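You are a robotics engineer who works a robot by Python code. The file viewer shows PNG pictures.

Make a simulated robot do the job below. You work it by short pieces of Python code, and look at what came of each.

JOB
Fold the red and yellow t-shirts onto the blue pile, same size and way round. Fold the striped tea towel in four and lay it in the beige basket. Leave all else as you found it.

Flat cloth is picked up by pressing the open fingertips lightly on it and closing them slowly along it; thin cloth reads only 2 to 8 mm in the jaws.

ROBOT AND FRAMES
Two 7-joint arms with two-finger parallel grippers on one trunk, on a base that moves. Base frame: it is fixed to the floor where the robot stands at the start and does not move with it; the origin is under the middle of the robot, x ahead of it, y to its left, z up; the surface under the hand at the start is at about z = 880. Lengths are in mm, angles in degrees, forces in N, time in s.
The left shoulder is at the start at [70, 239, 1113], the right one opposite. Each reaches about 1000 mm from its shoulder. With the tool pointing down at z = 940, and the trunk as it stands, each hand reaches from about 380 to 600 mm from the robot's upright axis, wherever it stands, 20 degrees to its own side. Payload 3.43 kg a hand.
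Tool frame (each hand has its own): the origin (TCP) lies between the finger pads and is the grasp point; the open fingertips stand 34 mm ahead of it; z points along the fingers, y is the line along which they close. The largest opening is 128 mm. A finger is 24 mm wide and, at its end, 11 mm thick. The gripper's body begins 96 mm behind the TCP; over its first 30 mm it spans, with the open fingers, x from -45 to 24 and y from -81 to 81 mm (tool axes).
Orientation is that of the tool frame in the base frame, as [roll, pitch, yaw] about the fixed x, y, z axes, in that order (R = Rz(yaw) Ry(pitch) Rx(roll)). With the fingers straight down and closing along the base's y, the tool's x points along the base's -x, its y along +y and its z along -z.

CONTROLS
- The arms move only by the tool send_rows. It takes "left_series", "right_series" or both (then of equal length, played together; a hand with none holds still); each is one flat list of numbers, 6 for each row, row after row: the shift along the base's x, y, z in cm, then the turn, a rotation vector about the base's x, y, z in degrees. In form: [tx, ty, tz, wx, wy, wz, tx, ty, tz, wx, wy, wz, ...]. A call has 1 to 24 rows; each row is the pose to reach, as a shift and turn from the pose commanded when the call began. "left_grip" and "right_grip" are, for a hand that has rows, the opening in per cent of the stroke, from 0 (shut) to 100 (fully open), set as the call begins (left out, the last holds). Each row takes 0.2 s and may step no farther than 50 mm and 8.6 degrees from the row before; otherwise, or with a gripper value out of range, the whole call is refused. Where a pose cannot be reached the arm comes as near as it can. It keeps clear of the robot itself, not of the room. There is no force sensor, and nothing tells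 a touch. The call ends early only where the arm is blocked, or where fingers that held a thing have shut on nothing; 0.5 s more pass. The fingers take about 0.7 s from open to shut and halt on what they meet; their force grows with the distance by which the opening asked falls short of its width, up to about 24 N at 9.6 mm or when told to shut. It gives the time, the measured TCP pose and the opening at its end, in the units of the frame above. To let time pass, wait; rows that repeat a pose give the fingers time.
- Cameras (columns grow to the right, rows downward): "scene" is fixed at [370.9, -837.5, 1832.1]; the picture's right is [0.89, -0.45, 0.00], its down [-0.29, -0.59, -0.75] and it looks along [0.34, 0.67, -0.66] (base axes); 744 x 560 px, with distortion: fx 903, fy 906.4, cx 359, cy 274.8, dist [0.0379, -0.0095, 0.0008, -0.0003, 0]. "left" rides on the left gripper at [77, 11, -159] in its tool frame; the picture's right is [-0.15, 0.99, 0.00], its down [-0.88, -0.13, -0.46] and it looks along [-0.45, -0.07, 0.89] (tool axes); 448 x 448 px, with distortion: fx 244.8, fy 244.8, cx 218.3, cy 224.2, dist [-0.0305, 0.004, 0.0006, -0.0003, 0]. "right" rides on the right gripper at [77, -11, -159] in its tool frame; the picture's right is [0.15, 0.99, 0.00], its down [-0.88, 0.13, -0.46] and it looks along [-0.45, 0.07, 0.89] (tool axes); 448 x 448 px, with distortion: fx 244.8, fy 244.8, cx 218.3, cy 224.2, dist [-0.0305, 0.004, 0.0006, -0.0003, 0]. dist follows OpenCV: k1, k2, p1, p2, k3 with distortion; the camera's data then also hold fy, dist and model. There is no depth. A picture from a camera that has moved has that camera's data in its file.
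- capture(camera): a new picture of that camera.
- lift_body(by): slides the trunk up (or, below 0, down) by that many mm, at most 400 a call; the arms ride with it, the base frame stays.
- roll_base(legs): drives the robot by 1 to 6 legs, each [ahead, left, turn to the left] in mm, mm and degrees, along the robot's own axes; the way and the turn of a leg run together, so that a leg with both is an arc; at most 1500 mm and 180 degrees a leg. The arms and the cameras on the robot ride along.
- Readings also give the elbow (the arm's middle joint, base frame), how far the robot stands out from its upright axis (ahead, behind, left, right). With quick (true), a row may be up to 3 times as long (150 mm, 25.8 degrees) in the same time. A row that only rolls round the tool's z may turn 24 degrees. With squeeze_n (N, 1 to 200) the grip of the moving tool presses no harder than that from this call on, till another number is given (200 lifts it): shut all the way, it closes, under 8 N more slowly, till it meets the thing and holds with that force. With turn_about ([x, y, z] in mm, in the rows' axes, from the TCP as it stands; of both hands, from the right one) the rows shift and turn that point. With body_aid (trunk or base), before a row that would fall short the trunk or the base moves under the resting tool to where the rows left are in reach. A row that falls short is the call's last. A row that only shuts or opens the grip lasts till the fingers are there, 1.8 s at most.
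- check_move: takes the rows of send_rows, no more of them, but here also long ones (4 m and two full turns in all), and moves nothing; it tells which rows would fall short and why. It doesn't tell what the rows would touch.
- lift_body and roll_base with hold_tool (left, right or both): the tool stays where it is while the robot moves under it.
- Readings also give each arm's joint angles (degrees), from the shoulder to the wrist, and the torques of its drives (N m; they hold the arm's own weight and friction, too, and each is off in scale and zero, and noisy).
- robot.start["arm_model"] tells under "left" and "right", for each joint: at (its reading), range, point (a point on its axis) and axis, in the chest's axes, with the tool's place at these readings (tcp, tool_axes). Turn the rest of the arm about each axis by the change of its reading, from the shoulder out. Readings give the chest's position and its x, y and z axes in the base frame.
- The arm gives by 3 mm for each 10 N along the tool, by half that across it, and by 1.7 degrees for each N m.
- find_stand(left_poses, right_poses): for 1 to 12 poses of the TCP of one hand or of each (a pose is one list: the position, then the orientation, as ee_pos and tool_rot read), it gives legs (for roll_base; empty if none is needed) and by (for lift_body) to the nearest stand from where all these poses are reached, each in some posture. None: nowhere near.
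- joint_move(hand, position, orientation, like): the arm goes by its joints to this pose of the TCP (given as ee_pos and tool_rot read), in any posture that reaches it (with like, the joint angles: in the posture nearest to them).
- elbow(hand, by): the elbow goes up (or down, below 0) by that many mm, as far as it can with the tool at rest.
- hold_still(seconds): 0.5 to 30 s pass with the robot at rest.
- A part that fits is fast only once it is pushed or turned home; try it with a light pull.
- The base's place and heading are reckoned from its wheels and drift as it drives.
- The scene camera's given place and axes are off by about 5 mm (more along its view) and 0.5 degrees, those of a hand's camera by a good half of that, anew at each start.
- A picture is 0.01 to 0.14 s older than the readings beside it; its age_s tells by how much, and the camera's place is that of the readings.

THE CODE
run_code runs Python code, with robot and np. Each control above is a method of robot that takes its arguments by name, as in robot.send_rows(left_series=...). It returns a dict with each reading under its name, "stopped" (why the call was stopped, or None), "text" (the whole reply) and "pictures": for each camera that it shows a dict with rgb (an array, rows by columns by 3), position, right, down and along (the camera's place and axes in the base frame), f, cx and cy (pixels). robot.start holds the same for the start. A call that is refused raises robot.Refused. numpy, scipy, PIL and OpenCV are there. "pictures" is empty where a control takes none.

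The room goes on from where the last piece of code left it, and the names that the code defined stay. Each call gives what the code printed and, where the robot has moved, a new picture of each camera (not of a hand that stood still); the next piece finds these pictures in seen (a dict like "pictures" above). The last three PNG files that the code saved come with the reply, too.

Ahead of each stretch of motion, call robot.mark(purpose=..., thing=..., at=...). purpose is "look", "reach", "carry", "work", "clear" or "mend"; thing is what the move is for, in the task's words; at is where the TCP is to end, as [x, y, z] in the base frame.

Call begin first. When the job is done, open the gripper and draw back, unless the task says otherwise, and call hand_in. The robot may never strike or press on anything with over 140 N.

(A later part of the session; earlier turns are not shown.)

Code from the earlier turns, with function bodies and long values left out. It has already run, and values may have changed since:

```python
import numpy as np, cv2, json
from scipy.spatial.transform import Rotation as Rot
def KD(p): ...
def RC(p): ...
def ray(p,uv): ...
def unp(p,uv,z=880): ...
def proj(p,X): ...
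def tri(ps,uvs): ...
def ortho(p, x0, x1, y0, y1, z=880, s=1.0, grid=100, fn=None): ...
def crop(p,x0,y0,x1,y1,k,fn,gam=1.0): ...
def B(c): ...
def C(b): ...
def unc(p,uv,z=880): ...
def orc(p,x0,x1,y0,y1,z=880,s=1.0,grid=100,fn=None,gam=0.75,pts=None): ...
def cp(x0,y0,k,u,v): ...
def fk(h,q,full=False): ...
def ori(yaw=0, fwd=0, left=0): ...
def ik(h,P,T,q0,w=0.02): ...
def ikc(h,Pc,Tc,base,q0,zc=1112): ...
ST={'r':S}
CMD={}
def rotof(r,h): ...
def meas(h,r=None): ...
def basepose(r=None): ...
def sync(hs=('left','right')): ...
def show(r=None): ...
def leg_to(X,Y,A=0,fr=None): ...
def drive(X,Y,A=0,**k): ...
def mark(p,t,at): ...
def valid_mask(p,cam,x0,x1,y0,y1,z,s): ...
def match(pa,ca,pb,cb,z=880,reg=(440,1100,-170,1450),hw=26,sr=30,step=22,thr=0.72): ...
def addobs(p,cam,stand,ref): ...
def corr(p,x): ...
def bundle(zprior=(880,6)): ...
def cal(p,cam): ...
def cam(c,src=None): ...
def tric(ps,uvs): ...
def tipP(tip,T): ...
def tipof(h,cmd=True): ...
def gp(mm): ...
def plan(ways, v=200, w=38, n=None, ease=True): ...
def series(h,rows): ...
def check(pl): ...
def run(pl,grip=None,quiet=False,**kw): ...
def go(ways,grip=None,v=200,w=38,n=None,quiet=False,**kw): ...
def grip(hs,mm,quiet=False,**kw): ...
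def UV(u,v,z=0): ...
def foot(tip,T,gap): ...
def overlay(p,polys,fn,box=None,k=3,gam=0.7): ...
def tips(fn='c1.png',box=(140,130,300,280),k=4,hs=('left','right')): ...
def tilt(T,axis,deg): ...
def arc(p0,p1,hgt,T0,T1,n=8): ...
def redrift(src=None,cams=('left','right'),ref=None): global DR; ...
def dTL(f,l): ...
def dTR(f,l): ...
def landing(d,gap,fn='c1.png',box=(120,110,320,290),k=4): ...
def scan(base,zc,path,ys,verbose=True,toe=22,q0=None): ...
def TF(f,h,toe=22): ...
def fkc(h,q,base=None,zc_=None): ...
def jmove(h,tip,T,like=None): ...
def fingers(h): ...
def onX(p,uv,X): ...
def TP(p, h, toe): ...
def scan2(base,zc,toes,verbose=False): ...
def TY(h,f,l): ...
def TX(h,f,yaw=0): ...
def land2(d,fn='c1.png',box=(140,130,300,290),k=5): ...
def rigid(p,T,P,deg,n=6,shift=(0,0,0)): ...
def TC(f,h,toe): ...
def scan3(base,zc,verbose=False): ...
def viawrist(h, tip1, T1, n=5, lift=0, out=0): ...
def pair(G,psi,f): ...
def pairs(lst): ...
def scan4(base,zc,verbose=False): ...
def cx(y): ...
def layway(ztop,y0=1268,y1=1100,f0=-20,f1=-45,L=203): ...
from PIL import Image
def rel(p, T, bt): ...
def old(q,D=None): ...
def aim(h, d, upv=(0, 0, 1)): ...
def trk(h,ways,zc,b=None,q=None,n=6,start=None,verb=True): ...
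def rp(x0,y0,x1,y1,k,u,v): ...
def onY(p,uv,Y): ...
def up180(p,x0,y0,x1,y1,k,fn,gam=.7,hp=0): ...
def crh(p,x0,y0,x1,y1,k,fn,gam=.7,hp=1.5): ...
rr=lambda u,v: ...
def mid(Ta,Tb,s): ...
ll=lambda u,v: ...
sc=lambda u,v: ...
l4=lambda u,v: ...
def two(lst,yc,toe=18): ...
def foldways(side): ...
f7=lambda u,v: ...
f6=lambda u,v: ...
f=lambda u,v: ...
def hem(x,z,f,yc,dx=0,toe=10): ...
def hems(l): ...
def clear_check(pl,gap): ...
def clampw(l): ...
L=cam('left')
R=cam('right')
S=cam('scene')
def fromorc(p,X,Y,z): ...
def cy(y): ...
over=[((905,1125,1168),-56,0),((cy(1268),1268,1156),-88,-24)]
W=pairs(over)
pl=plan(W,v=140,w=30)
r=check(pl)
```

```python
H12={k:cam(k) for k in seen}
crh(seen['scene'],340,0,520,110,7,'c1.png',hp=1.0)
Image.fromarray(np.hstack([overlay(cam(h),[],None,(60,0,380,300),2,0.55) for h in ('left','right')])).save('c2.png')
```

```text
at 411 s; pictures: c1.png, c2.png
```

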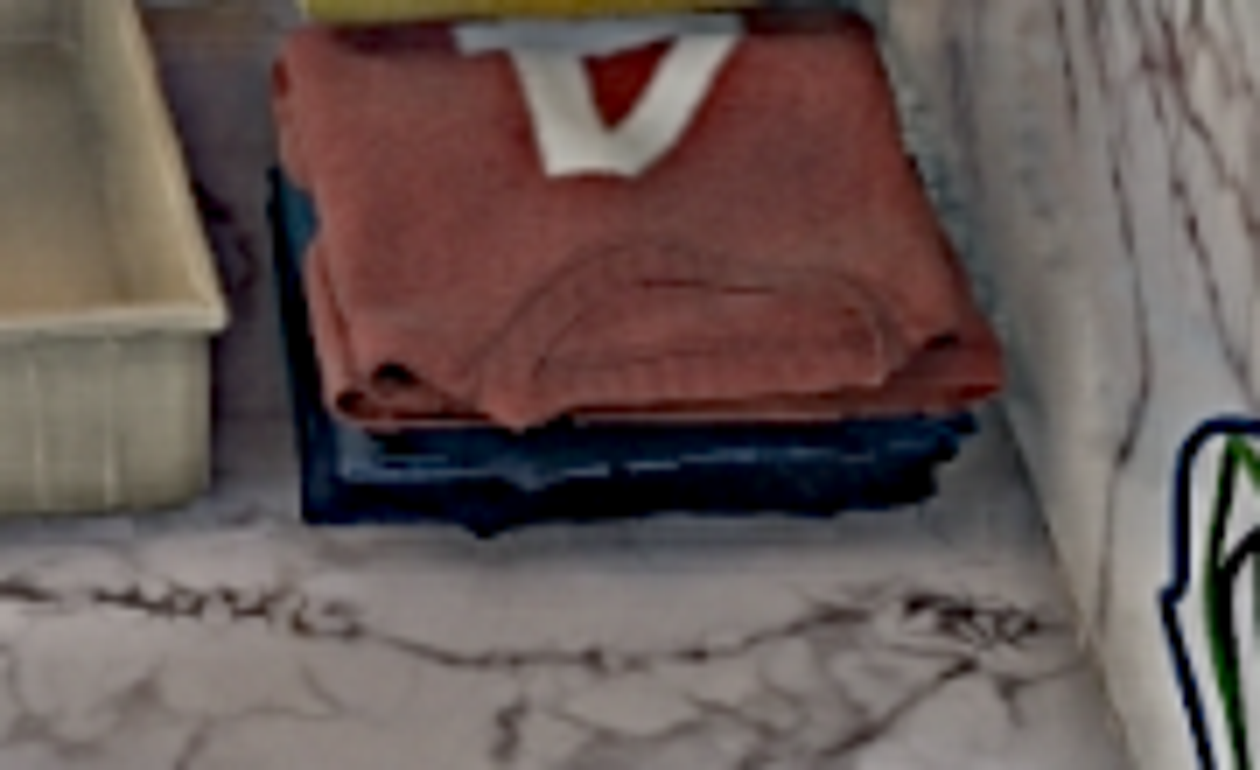

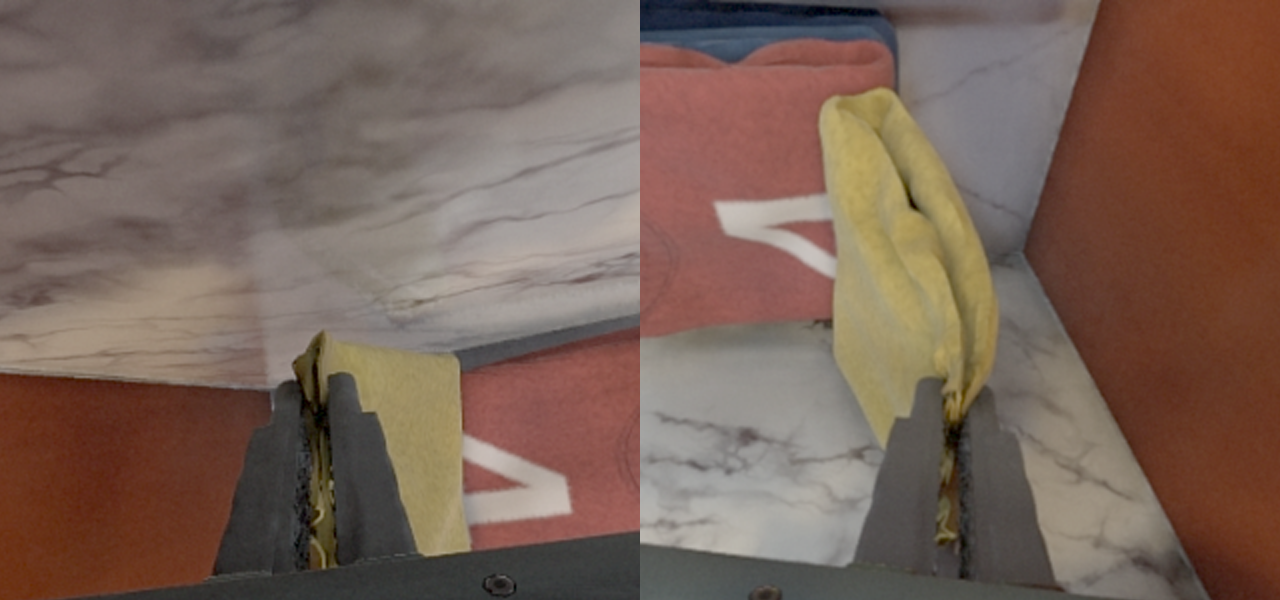

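```python
L=H12['left'];R=H12['right'];S=H12['scene']
print('near-corner',tric([S,R],[cp(340,0,7,305,18),(152,50)]))
for uv in [(152,50),(165,47),(184,44)]: print(uv,[unc(R,uv,z).round(0) for z in (965,975,985)])
print('far corner R',[unc(R,(157,178),z).round(0) for z in (965,980,995)],'L',[unc(L,(289,177),z).round(0) for z in (965,980,995)])
print(tric([L,R],[(289,177),(157,178)]))
print('red fold near',unc(R,(187,30),940),unc(R,(187,42),945),'blue',unc(R,(188,15),915))
```

```text
near-corner (array([ 839.7, 1253.4,  968.9]), [array([ 0.3, -0.2]), array([-0.2, -0.8])])
(152, 50) [array([ 843., 1254.,  965.]), array([ 837., 1253.,  975.]), array([ 832., 1251.,  985.])]
(165, 47) [array([ 840., 1268.,  965.]), array([ 835., 1266.,  975.]), array([ 830., 1264.,  985.])]
(184, 44) [array([ 837., 1290.,  965.]), array([ 832., 1287.,  975.]), array([ 827., 1284.,  985.])]
far corner R [array([1061., 1248.,  965.]), array([1042., 1245.,  980.]), array([1023., 1243.,  995.])] L [array([1035., 1251.,  965.]), array([1033., 1248.,  980.]), array([1030., 1245.,  995.])]
(array([1031.3, 1245.3,  988.8]), [array([ 0.9, -0.1]), array([0.7, 0. ])])
red fold near [ 834.23822029 1299.78789855  940.        ] [ 844.49418025 1298.95840018  945.        ] blue [ 829.57838749 1307.63872587  915.        ]
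at 411 s; pictures: none, as the robot has not moved
```

```python
down=[((cy(1279)-1,1279,1146),-88,-24),((cy(1279)-1,1279,1120),-88,-25),((cy(1262)-1,1261,1085),-88,-28),((cy(1211)-1,1210,1043),-88,-34),((cy(1162)-1,1161,1000),-88,-40),((cy(1127)-1,1127,968),-88,-45)]
pl=plan(pairs(down),v=[50,70,100,120,110,80],w=30); r=check(pl)
if 'every row' in r['text']: run(pl)
```

```text
every row is in reach
t 415.1 stopped None base [138.2 981.8   1.7] chest z 1249.2
  left [ 985.7 1106.7  989.2] zdir [ 0.43  0.65 -0.63] ydir [ 0.03 -0.71 -0.71] gap 8.5 q [89, -5, -114, 45, 58, -88, -134] err [-0.7 -0.7 -0.2]
  right [ 849.  1103.   988.2] zdir [ 0.55  0.6  -0.58] ydir [-0.02  0.71  0.7 ] gap 7.6 q [82, 20, -98, 98, 37, -41, 118] err [-0.3 -1.3  0.5]
at 415 s; pictures: scene, right, left
```

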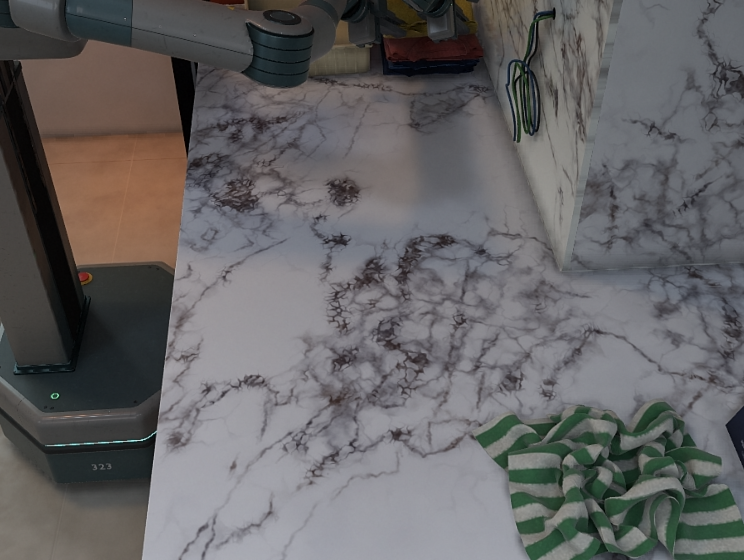

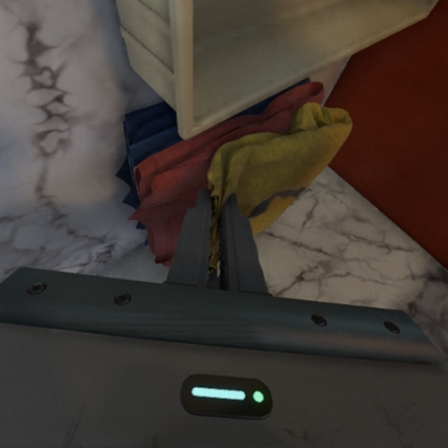

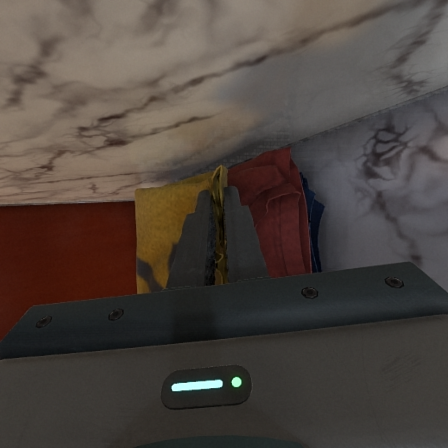

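```python
H13={k:cam(k) for k in seen}
crh(seen['scene'],340,0,520,110,7,'c1.png',hp=1.0)
Image.fromarray(np.hstack([overlay(cam(h),[],None,(40,0,400,300),2,0.5) for h in ('left','right')])).save('c2.png')
```

```text
at 415 s; pictures: c1.png, c2.png
```

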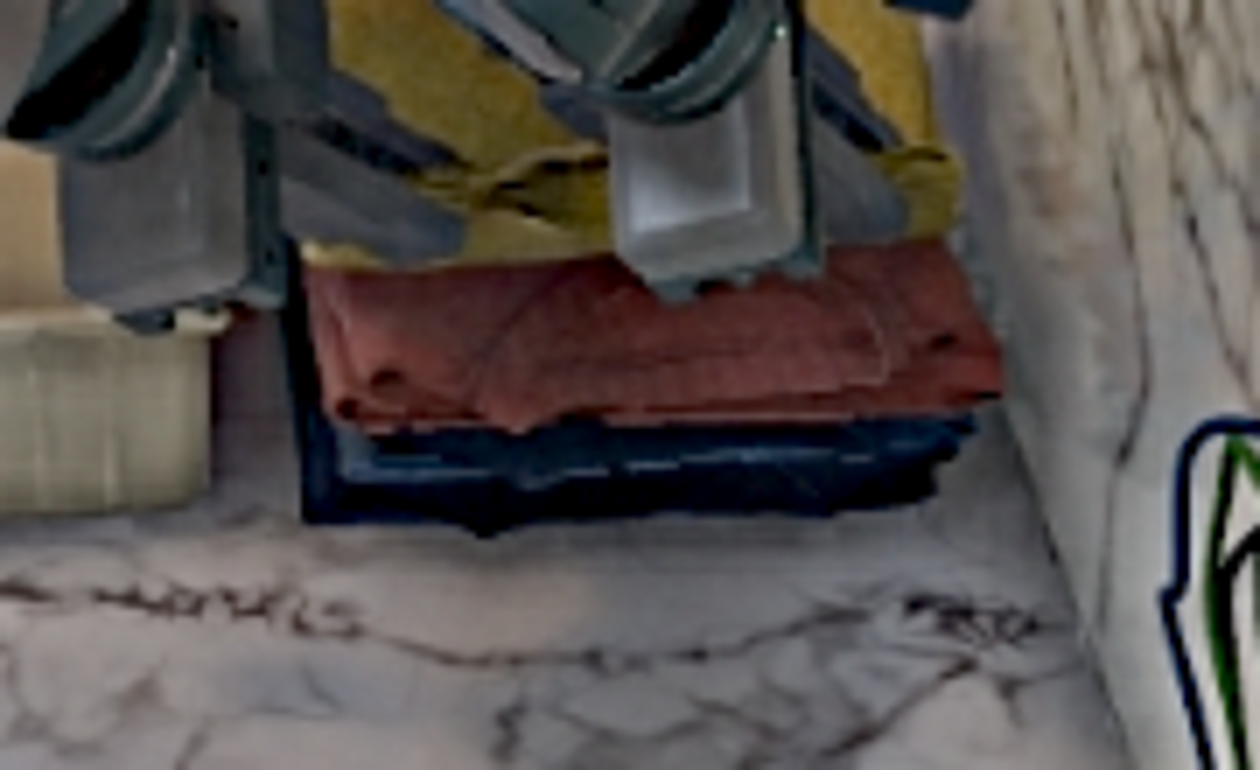

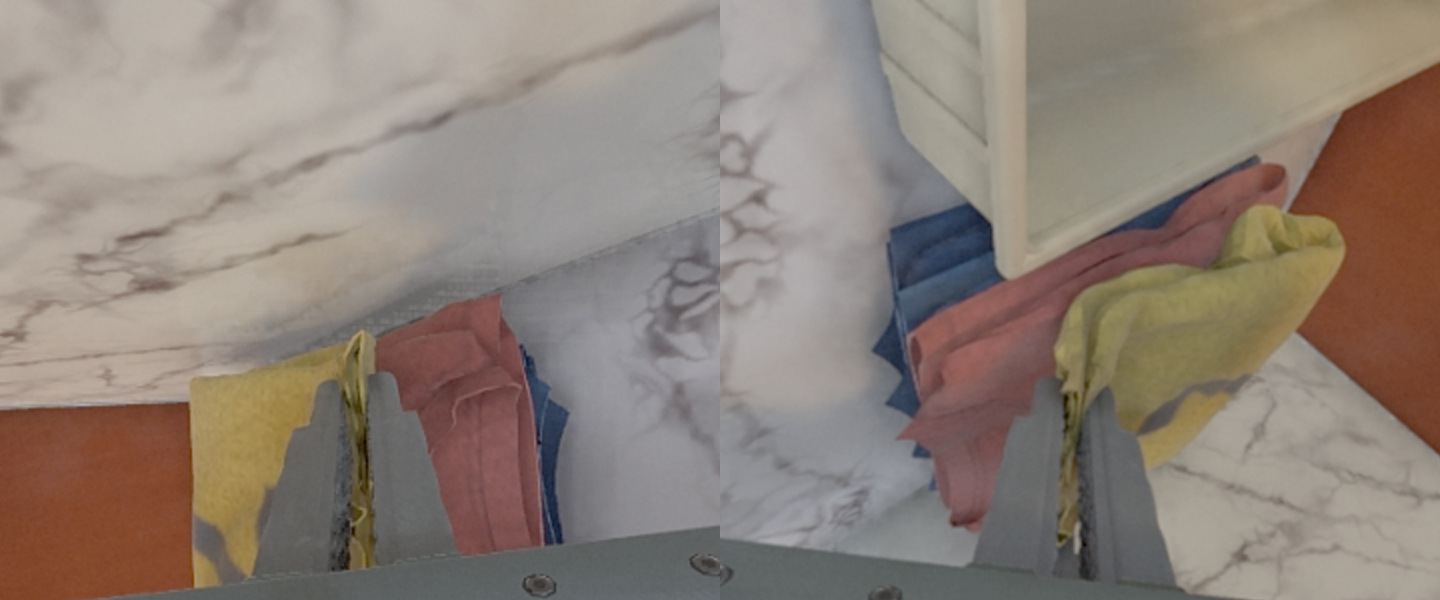

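```python
show()
```

```text
t 415.1 stopped None base [138.2 981.8   1.7] chest z 1249.2
  left [ 985.7 1106.7  989.2] zdir [ 0.43  0.65 -0.63] ydir [ 0.03 -0.71 -0.71] gap 8.5 q [89, -5, -114, 45, 58, -88, -134] err [-0.7 -0.7 -0.2]
  right [ 849.  1103.   988.2] zdir [ 0.55  0.6  -0.58] ydir [-0.02  0.71  0.7 ] gap 7.6 q [82, 20, -98, 98, 37, -41, 118] err [-0.3 -1.3  0.5]
at 415 s; pictures: none, as the robot has not moved
```

```python
for c in ['scene','left','right']:
    r=robot.capture(camera=c); seen[c]=r['pictures'][c]
Image.fromarray(seen['scene']['rgb']).save('c1.png')
Image.fromarray(np.hstack([seen['left']['rgb'],seen['right']['rgb']])).resize((1792,896),Image.BICUBIC).save('c2.png')
u=proj(cam('scene'),B(np.array([[935,1190,940.]])))[0]; print(u)
crh(cam('scene'),int(u[0]-80),max(0,int(u[1]-60)),int(u[0]+80),int(u[1]+60),7,'c3.png')
```

```text
[429.22881908  26.51253429]
at 416 s; pictures: c1.png, c2.png, c3.png
```

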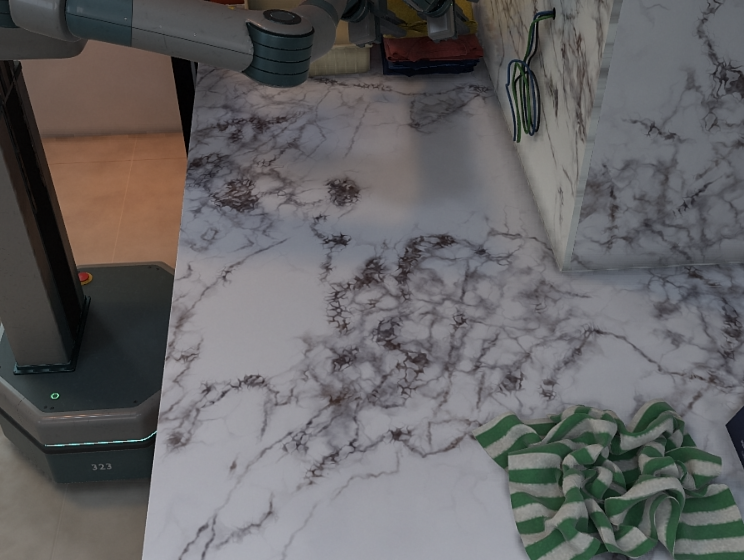

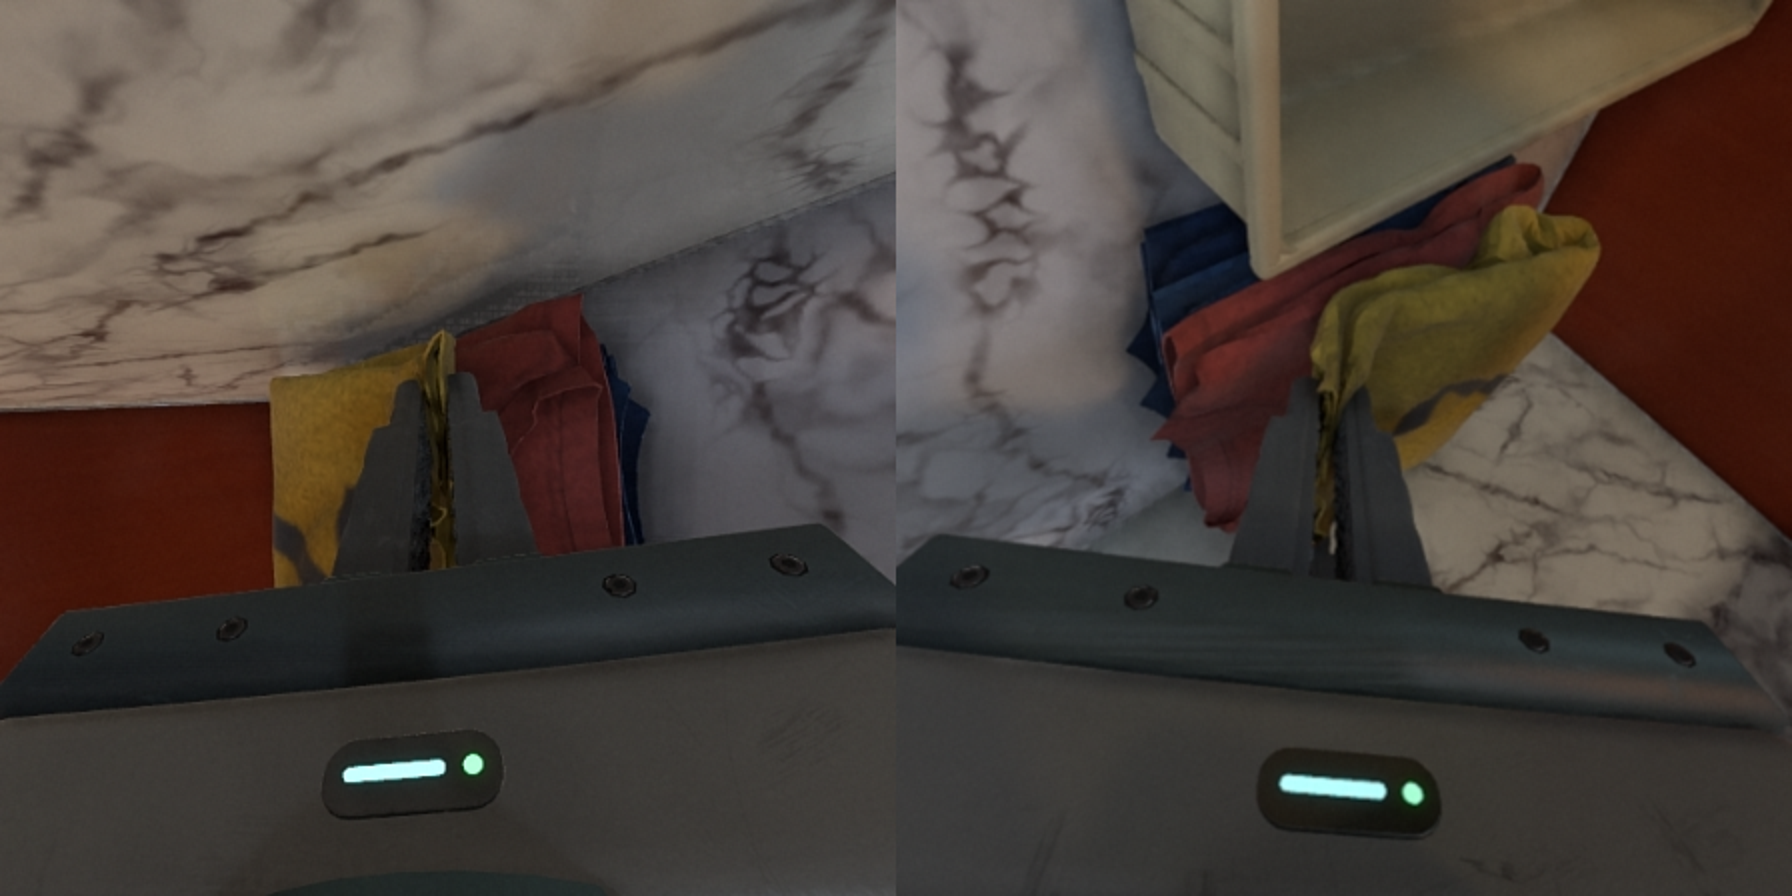

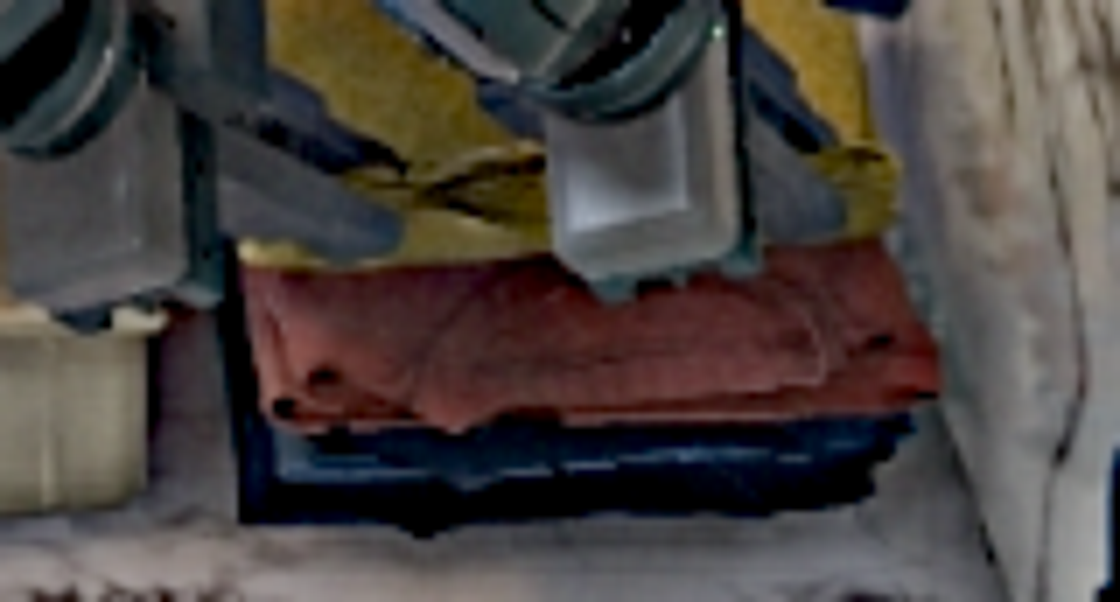

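```python
p=cam('right')
print(C(p['position']))
for nm,uv in [('yfold tip',(352,122)),('yfold low',(335,108)),('y low2',(310,104)),('rfold',(323,92)),('r top',(318,103)),('blue fold',(308,78)),('y bend',(215,155)),('r collar',(135,168)),('ytop mid',(300,180))]:
    print(nm,[onX(p,uv,X).round(0) for X in (820,830,840)])
crh(p,190,60,380,240,5,'c1.png')
```

```text
[ 697.85432871 1032.0566717  1042.95542957]
yfold tip [array([[ 820., 1252.,  993.]]), array([[ 830., 1270.,  989.]]), array([[ 840., 1288.,  984.]])]
yfold low [array([[ 820., 1254.,  972.]]), array([[ 830., 1272.,  967.]]), array([[ 840., 1290.,  961.]])]
y low2 [array([[ 820., 1235.,  957.]]), array([[ 830., 1252.,  950.]]), array([[ 840., 1269.,  943.]])]
rfold [array([[ 820., 1263.,  951.]]), array([[ 830., 1282.,  944.]]), array([[ 840., 1301.,  936.]])]
r top [array([[ 820., 1244.,  960.]]), array([[ 830., 1261.,  953.]]), array([[ 840., 1278.,  946.]])]
blue fold [array([[ 820., 1267.,  929.]]), array([[ 830., 1287.,  919.]]), array([[ 840., 1306.,  910.]])]
y bend [array([[ 820., 1123.,  959.]]), array([[ 830., 1130.,  953.]]), array([[ 840., 1138.,  946.]])]
r collar [array([[ 820., 1073.,  941.]]), array([[ 830., 1076.,  933.]]), array([[ 840., 1080.,  924.]])]
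ytop mid [array([[ 820., 1159., 1009.]]), array([[ 830., 1169., 1006.]]), array([[ 840., 1180., 1003.]])]
at 416 s; pictures: c1.png
```

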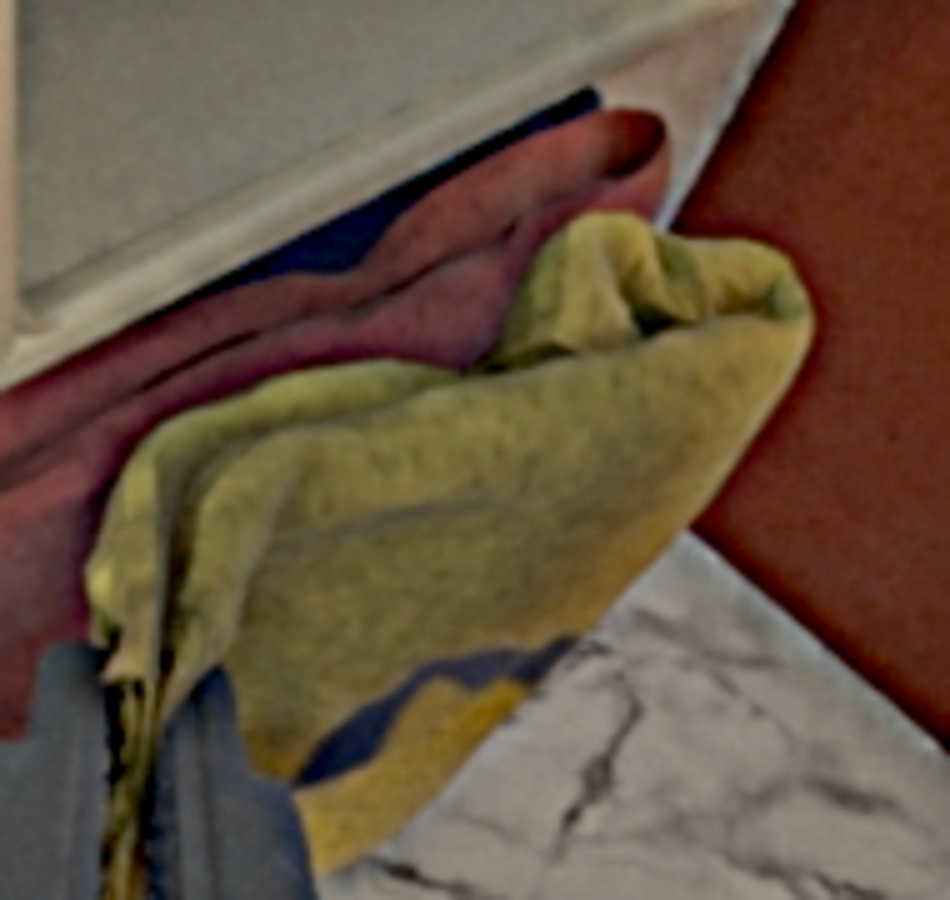

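```python
G0=np.array([cy(1127)-1,1127,968.])
w=pairs([(G0+[-6,-26,18],-88,-45),(G0+[-14,-56,36],-88,-45),(G0+[-24,-84,80],-88,-40)])
pl=plan(w,v=110,w=30)
print(check(pl)['text'][:200])
mark('clear','yellow t-shirt',G0+[-24,-84,80])
grip(['left','right'],26)
r=run(pl)
```

```text
every row is in reach
every row is in reach
t 417.0 stopped None base [138.2 981.8   1.7] chest z 1249.2
  left [ 986.8 1107.1  989. ] zdir [ 0.43  0.65 -0.63] ydir [ 0.03 -0.71 -0.71] gap 25.6 q [89, -6, -114, 44, 58, -88, -135] err [ 0.4 -0.2 -0.4]
  right [ 849.7 1104.2  987.3] zdir [ 0.55  0.6  -0.58] ydir [-0.02  0.71  0.7 ] gap 25.6 q [82, 20, -98, 98, 37, -41, 117] err [ 0.3 -0.1 -0.4]
t 419.5 stopped None base [138.2 981.8   1.7] chest z 1249.6
  left [ 962.2 1025.4 1071.6] zdir [ 0.43  0.59 -0.69] ydir [ 0.02 -0.77 -0.64] gap 25.5 q [96, -10, -107, 45, 62, -95, -134] err [-0.1  0.   0.4]
  right [ 824.8 1022.1 1069.7] zdir [ 0.55  0.54 -0.63] ydir [-0.02  0.77  0.64] gap 25.6 q [94, 30, -100, 111, 49, -45, 113] err [-0.5 -0.   0.4]
at 420 s; pictures: scene, right, left
```

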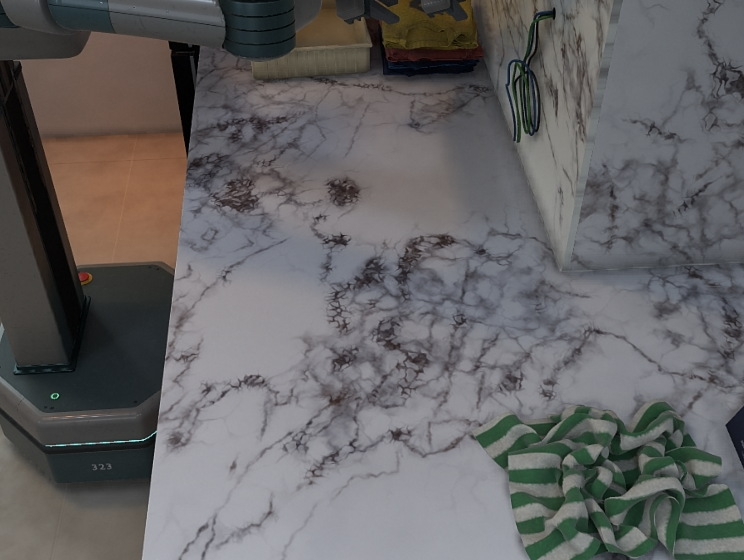

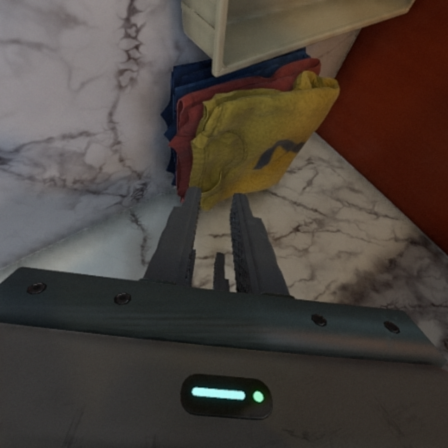

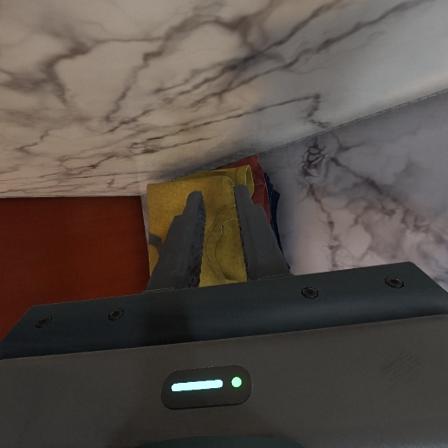

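```python
H14={k:seen[k] for k in seen}
crh(cam('right'),155,35,355,225,5,'c1.png',hp=.8)
crh(cam('scene'),360,0,500,90,8,'c2.png',hp=.8)
a=orc(cam('right'),780,1100,1020,1360,z=960,s=2.5,grid=50)
Image.fromarray(a).save('c3.png')
```

```text
at 420 s; pictures: c1.png, c2.png, c3.png
```

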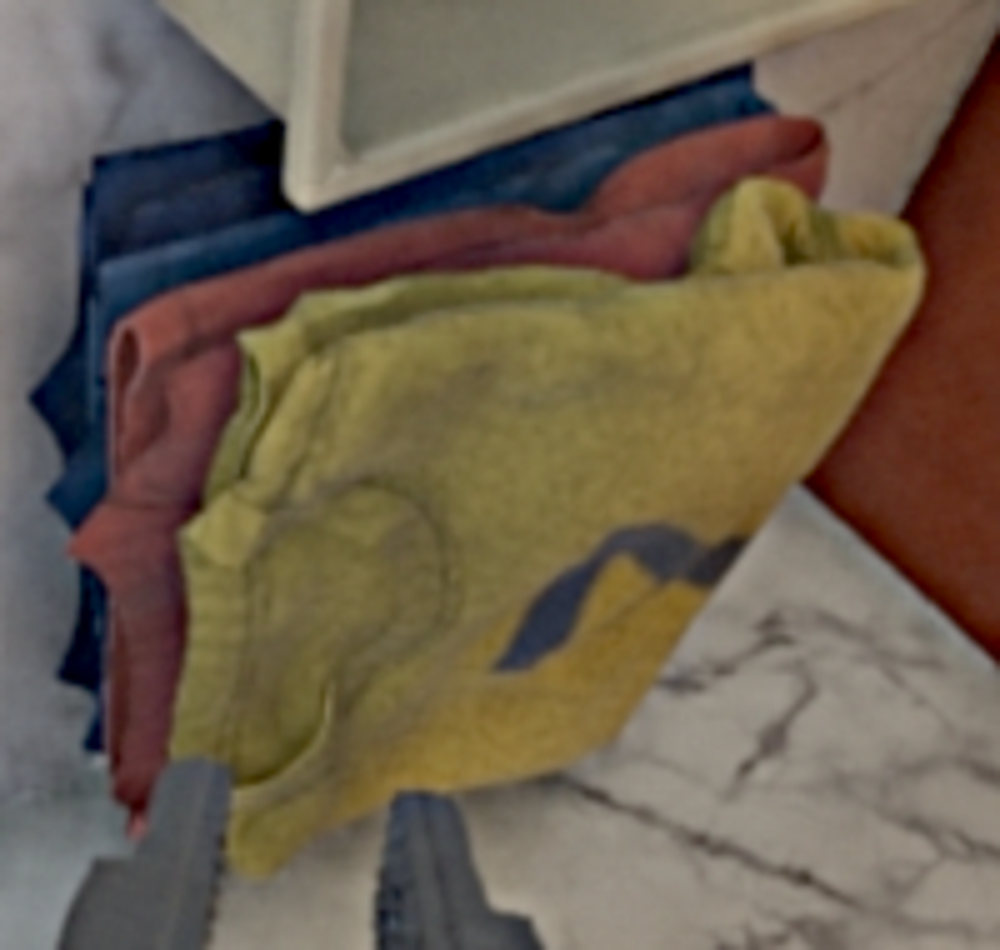

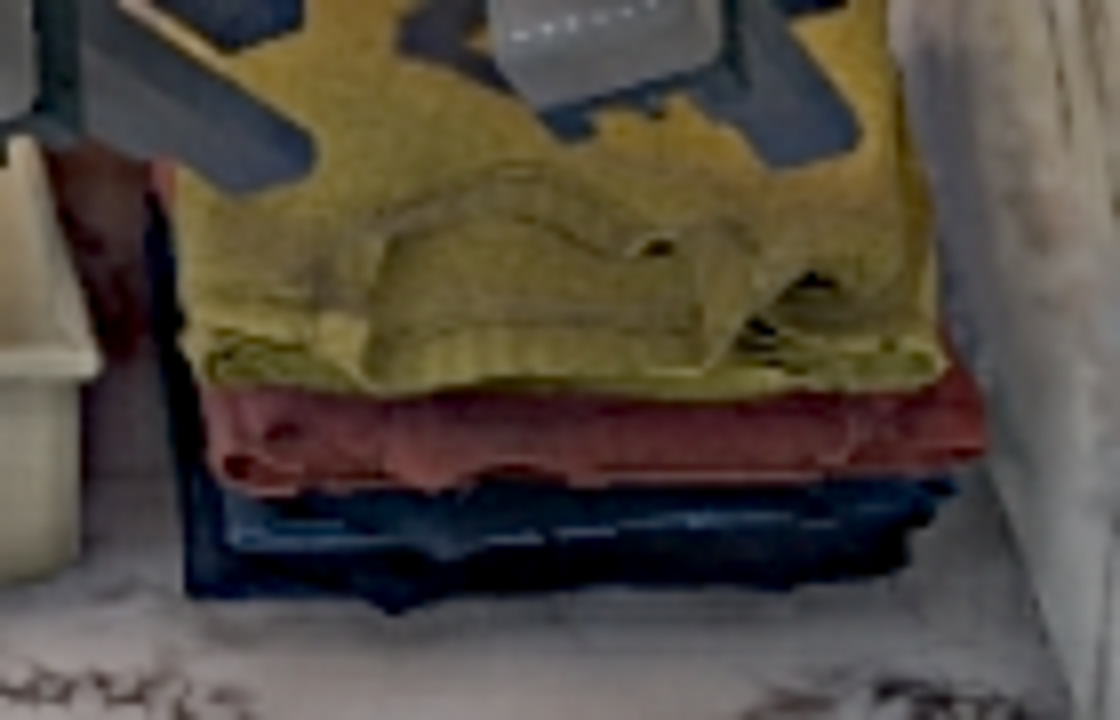

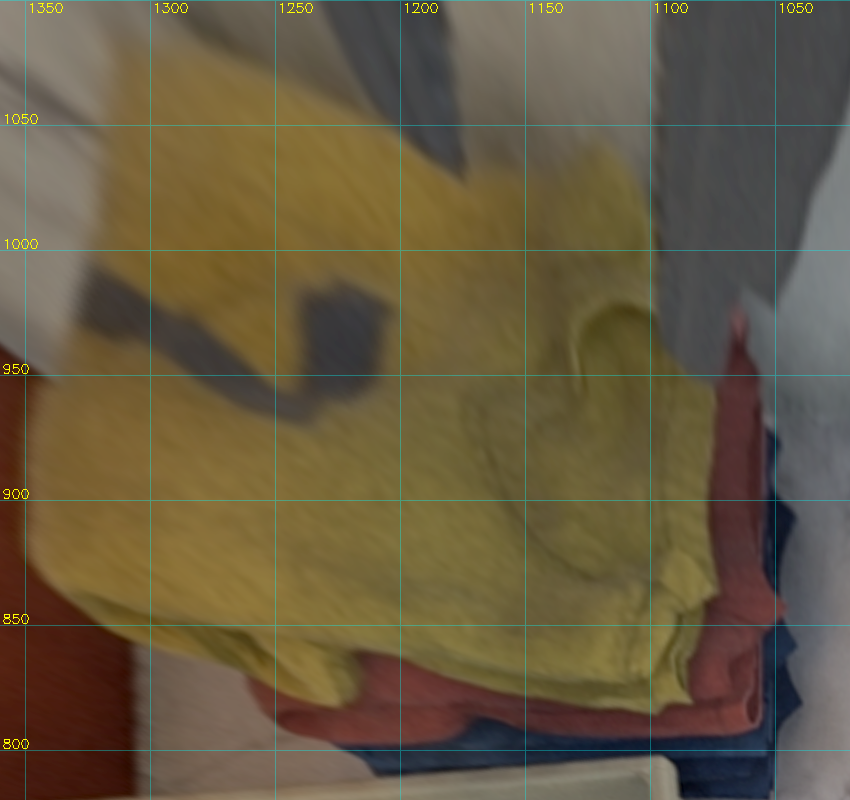

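```python
pa=cam('right',H13); pb=cam('right',H14)
A=lambda u,v: cp(190,60,5,u,v)
Bq=lambda u,v: cp(155,35,5,u,v)
for nm,a,b in [('loop top corner',(808,310),(920,255)),('buckle',(610,212),(765,178)),('buckle base',(490,365),(690,265)),('red fold',(640,112),(805,118)),('blue corner',(595,88),(752,65)),('dark hole',(650,322),(795,255)),('print tip',(298,785),(497,670))]:
    print(nm,tric([pa,pb],[A(*a),Bq(*b)]))
pl_=cam('left',H14)
crh(pl_,130,140,300,300,6,'c1.png',hp=.8)
crh(cam('left',H13),120,130,340,310,5,'c2.png',hp=.8)
```

```text
loop top corner (array([ 826.9, 1267.2,  989.9]), [array([-0.8,  0.6]), array([ 0.6, -0.5])])
buckle (array([ 821. , 1241.8,  956.1]), [array([-1.7,  1.4]), array([ 1.3, -1.1])])
buckle base (array([ 832. , 1208.3,  965.3]), [array([ 1.4, -0.5]), array([-1. ,  0.4])])
red fold (array([ 823.6, 1280.2,  935.9]), [array([-1.2,  1.2]), array([ 0.9, -0.9])])
blue corner (array([ 793.9, 1220.4,  953.8]), [array([-1.2,  1.1]), array([ 0.9, -0.9])])
dark hole (array([ 829.6, 1238.4,  974.5]), [array([-1.1,  0.7]), array([ 0.9, -0.6])])
print tip (array([ 968. , 1201.4,  967.4]), [array([-3. ,  0.6]), array([ 2.5, -0.4])])
at 420 s; pictures: c1.png, c2.png
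```

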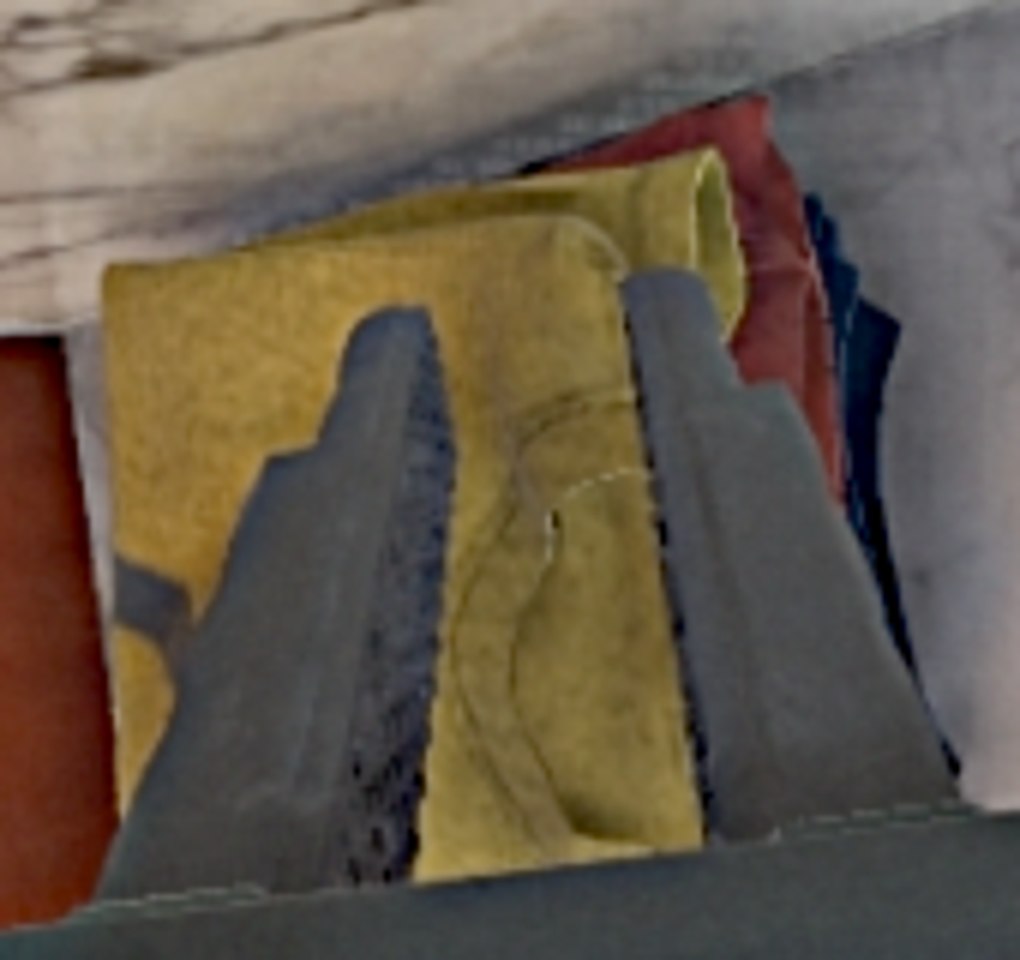

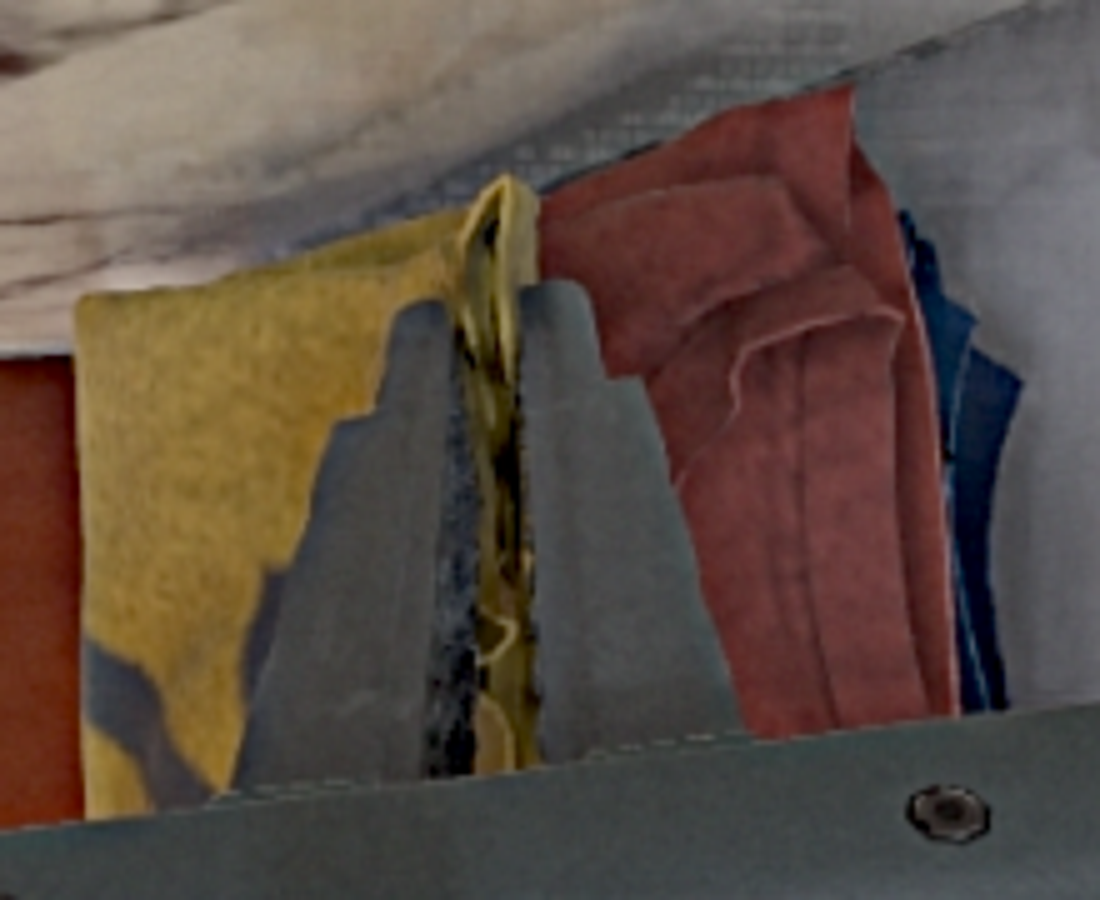

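```python
la=cam('left',H13); lb=cam('left',H14)
for p,n in ((pa,'ra'),(pb,'rb'),(la,'la'),(lb,'lb')): print(n,C(p['position']).round(0))
La=lambda u,v: cp(120,130,5,u,v); Lb=lambda u,v: cp(130,140,6,u,v)
def show_line(p,uvs,nm):
    for uv in uvs:
        print(nm,np.round(uv,1),[onY(p,uv,Y).round(0)[0].tolist() for Y in (1260,1280,1300)])
show_line(pa,[A(805,345),A(760,420),A(690,525),A(600,620),A(480,730)],'ra')
show_line(pb,[Bq(918,290),Bq(860,400),Bq(800,485),Bq(720,580),Bq(610,735)],'rb')
show_line(la,[La(76,305),La(80,450),La(84,620),La(86,800)],'la')
show_line(lb,[Lb(106,272),Lb(106,400),Lb(113,560),Lb(120,800)],'lb')
print(tric([la,lb],[La(78,298),Lb(106,268)]))
print(tric([la,lb,pb],[La(78,298),Lb(106,268),Bq(600,745)]))
print(tric([la,lb,pb],[La(84,670),Lb(114,585),Bq(738,555)]))
```

```text
ra [ 698. 1035. 1045.]
rb [ 673.  956. 1130.]
la [ 986.  979. 1108.]
lb [ 963.  906. 1201.]
ra [350.6 128.6] [827.0, 839.0, 850.0]
ra [341.6 143.6] [844.0, 857.0, 870.0]
ra [327.6 164.6] [872.0, 887.0, 903.0]
ra [309.6 183.6] [907.0, 926.0, 945.0]
ra [285.6 205.6] [966.0, 990.0, 1014.0]
rb [338.2  92.6] [831.0, 841.0, 851.0]
rb [326.6 114.6] [861.0, 873.0, 886.0]
rb [314.6 131.6] [891.0, 905.0, 920.0]
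rb [298.6 150.6] [934.0, 952.0, 969.0]
rb [276.6 181.6] [1021.0, 1044.0, 1067.0]
la [134.8 190.6] [1030.0, 1033.0, 1036.0]
la [135.6 219.6] [996.0, 997.0, 997.0]
la [136.4 253.6] [956.0, 954.0, 952.0]
la [136.8 289.6] [914.0, 909.0, 904.0]
lb [147.2 184.9] [1030.0, 1034.0, 1037.0]
lb [147.2 206.2] [995.0, 997.0, 999.0]
lb [148.4 232.9] [952.0, 952.0, 951.0]
lb [149.6 272.9] [889.0, 884.0, 880.0]
(array([1030.9, 1257.6,  990.3]), [array([0.1, 0.4]), array([-0.1, -0.4])])
(array([1032.3, 1264.6,  984.1]), [array([2.7, 0.2]), array([ 1. , -0.4]), array([2.2, 1.1])])
(array([ 942.2, 1284.1,  984.2]), [array([ 3.5, -1.8]), array([-0.2,  1.3]), array([1.9, 1.5])])
at 420 s; pictures: none, as the robot has not moved
```

```python
ps=cam('scene')
crh(ps,460,385,744,560,5,'c1.png',hp=.6)
orc(ps,780,1320,-200,260,z=885,s=2.2,grid=50,fn='c2.png')
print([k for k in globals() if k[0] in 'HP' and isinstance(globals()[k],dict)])
```

```text
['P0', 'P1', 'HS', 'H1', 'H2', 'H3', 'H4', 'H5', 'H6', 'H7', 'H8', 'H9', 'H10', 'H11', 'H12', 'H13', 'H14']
at 420 s; pictures: c1.png, c2.png
```

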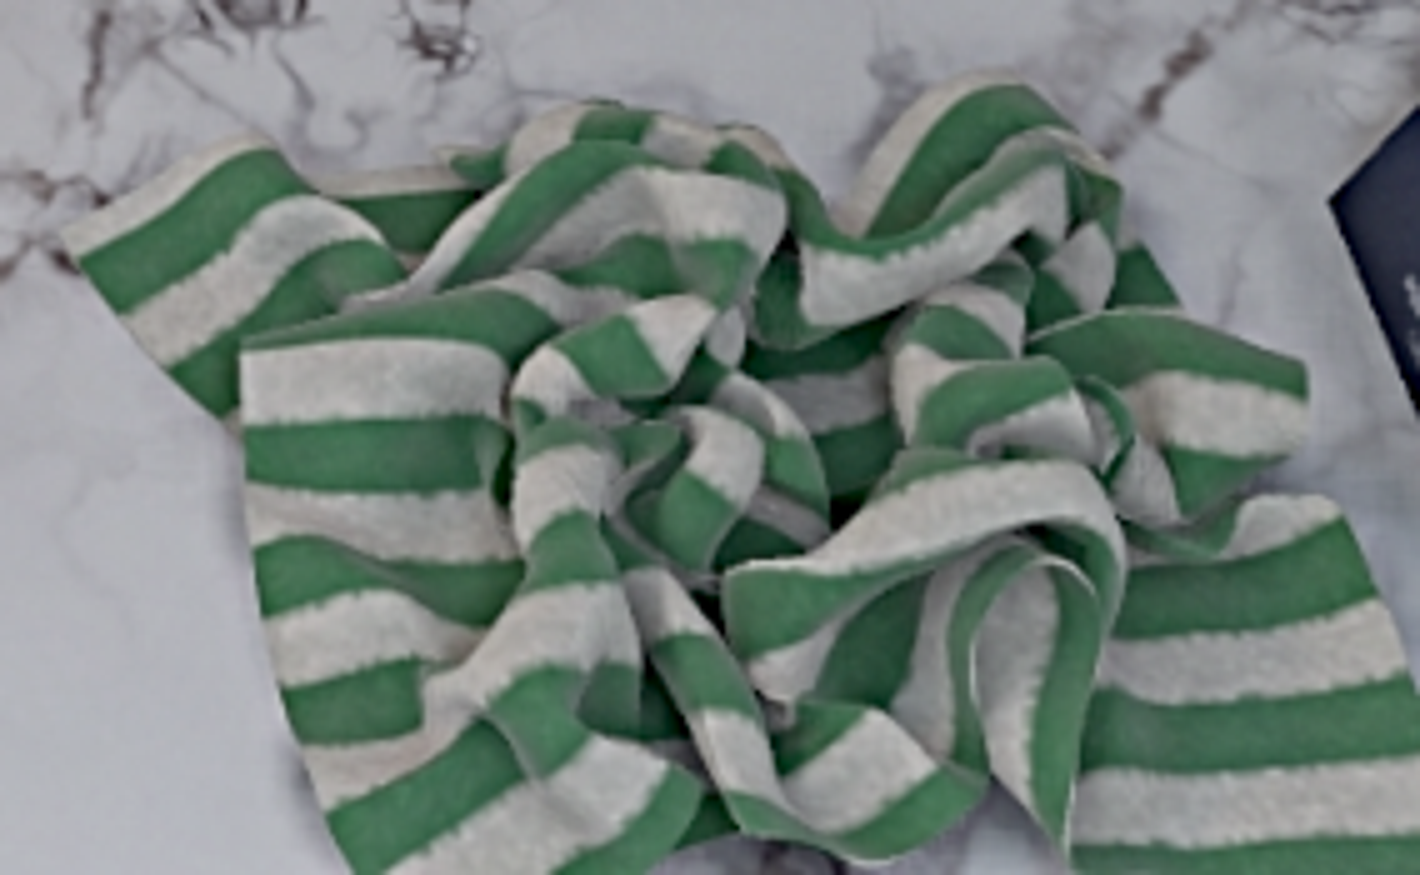

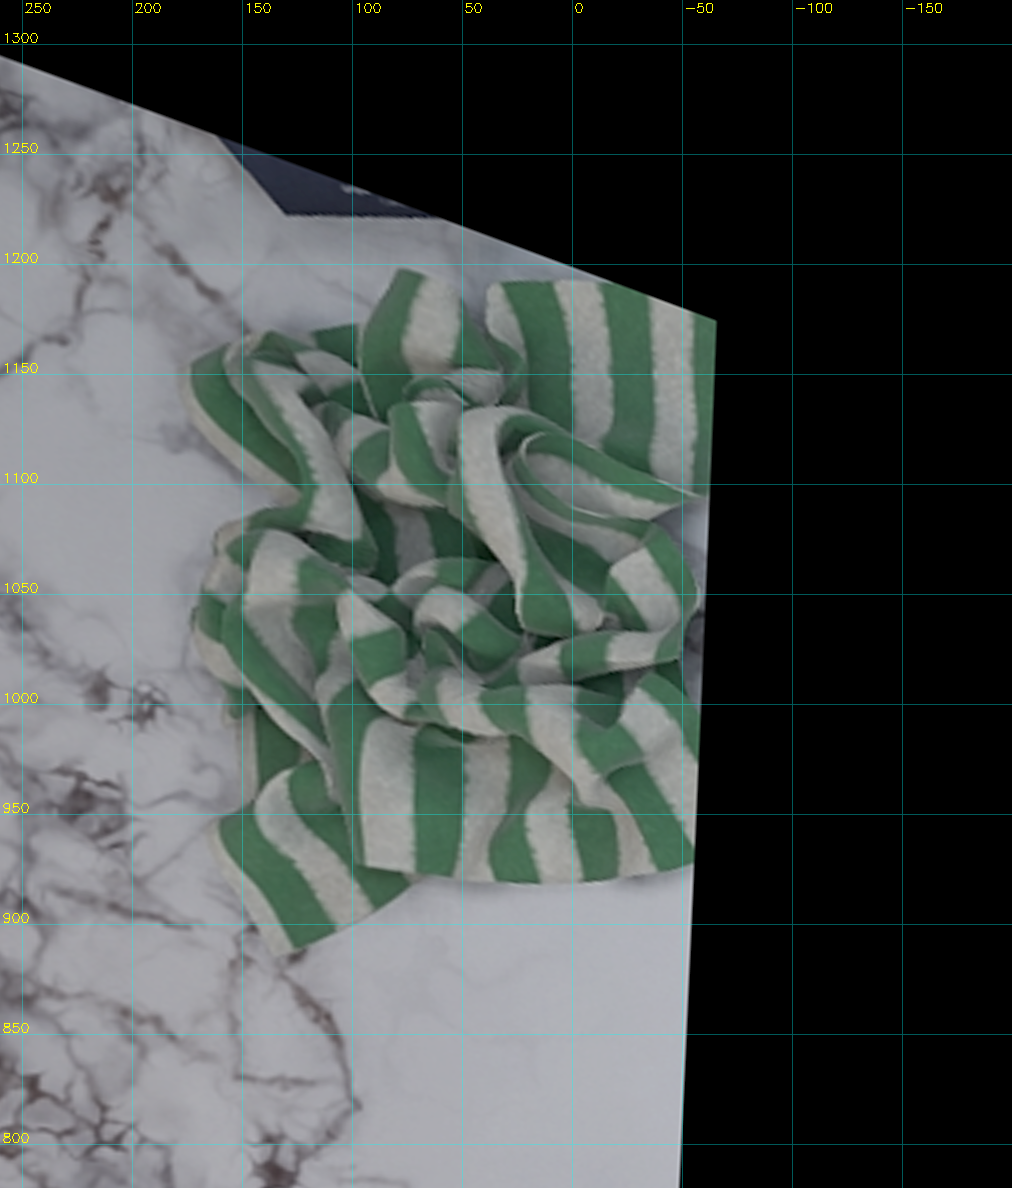

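```python
ims=[]
for nm in ['P0','P1']+['H%d'%i for i in range(1,15)]:
    d=globals()[nm]
    for c in ('left','right'):
        if c in d and isinstance(d[c],dict) and 'rgb' in d[c]:
            p=cal(d[c],c); X=B(np.array([[940,-90,885.]]))
            dep=(X[0]-p['position'])@p['along']
            u=proj(p,X)[0]
            if dep>0 and 0<u[0]<448 and 0<u[1]<280:
                print(nm,c,u.round(0),round(dep),C(p['position']).round(0)); ims.append((nm,c,u))
out=[]
for nm,c,u in ims[:4]:
    out.append(np.array(Image.fromarray(globals()[nm][c]['rgb']).resize((672,672),Image.BICUBIC)))
if out: Image.fromarray(np.hstack(out[:3])).save('c1.png')
```

```text
H1 left [227.  23.] 732 [ 722.  532. 1578.]
H2 left [68. 67.] 628 [ 575.  414. 1462.]
H3 left [206.  70.] 778 [ 562.  667. 1258.]
H5 left [261. 204.] 945 [ 733.  544. 1579.]
at 420 s; pictures: none, as the robot has not moved
```

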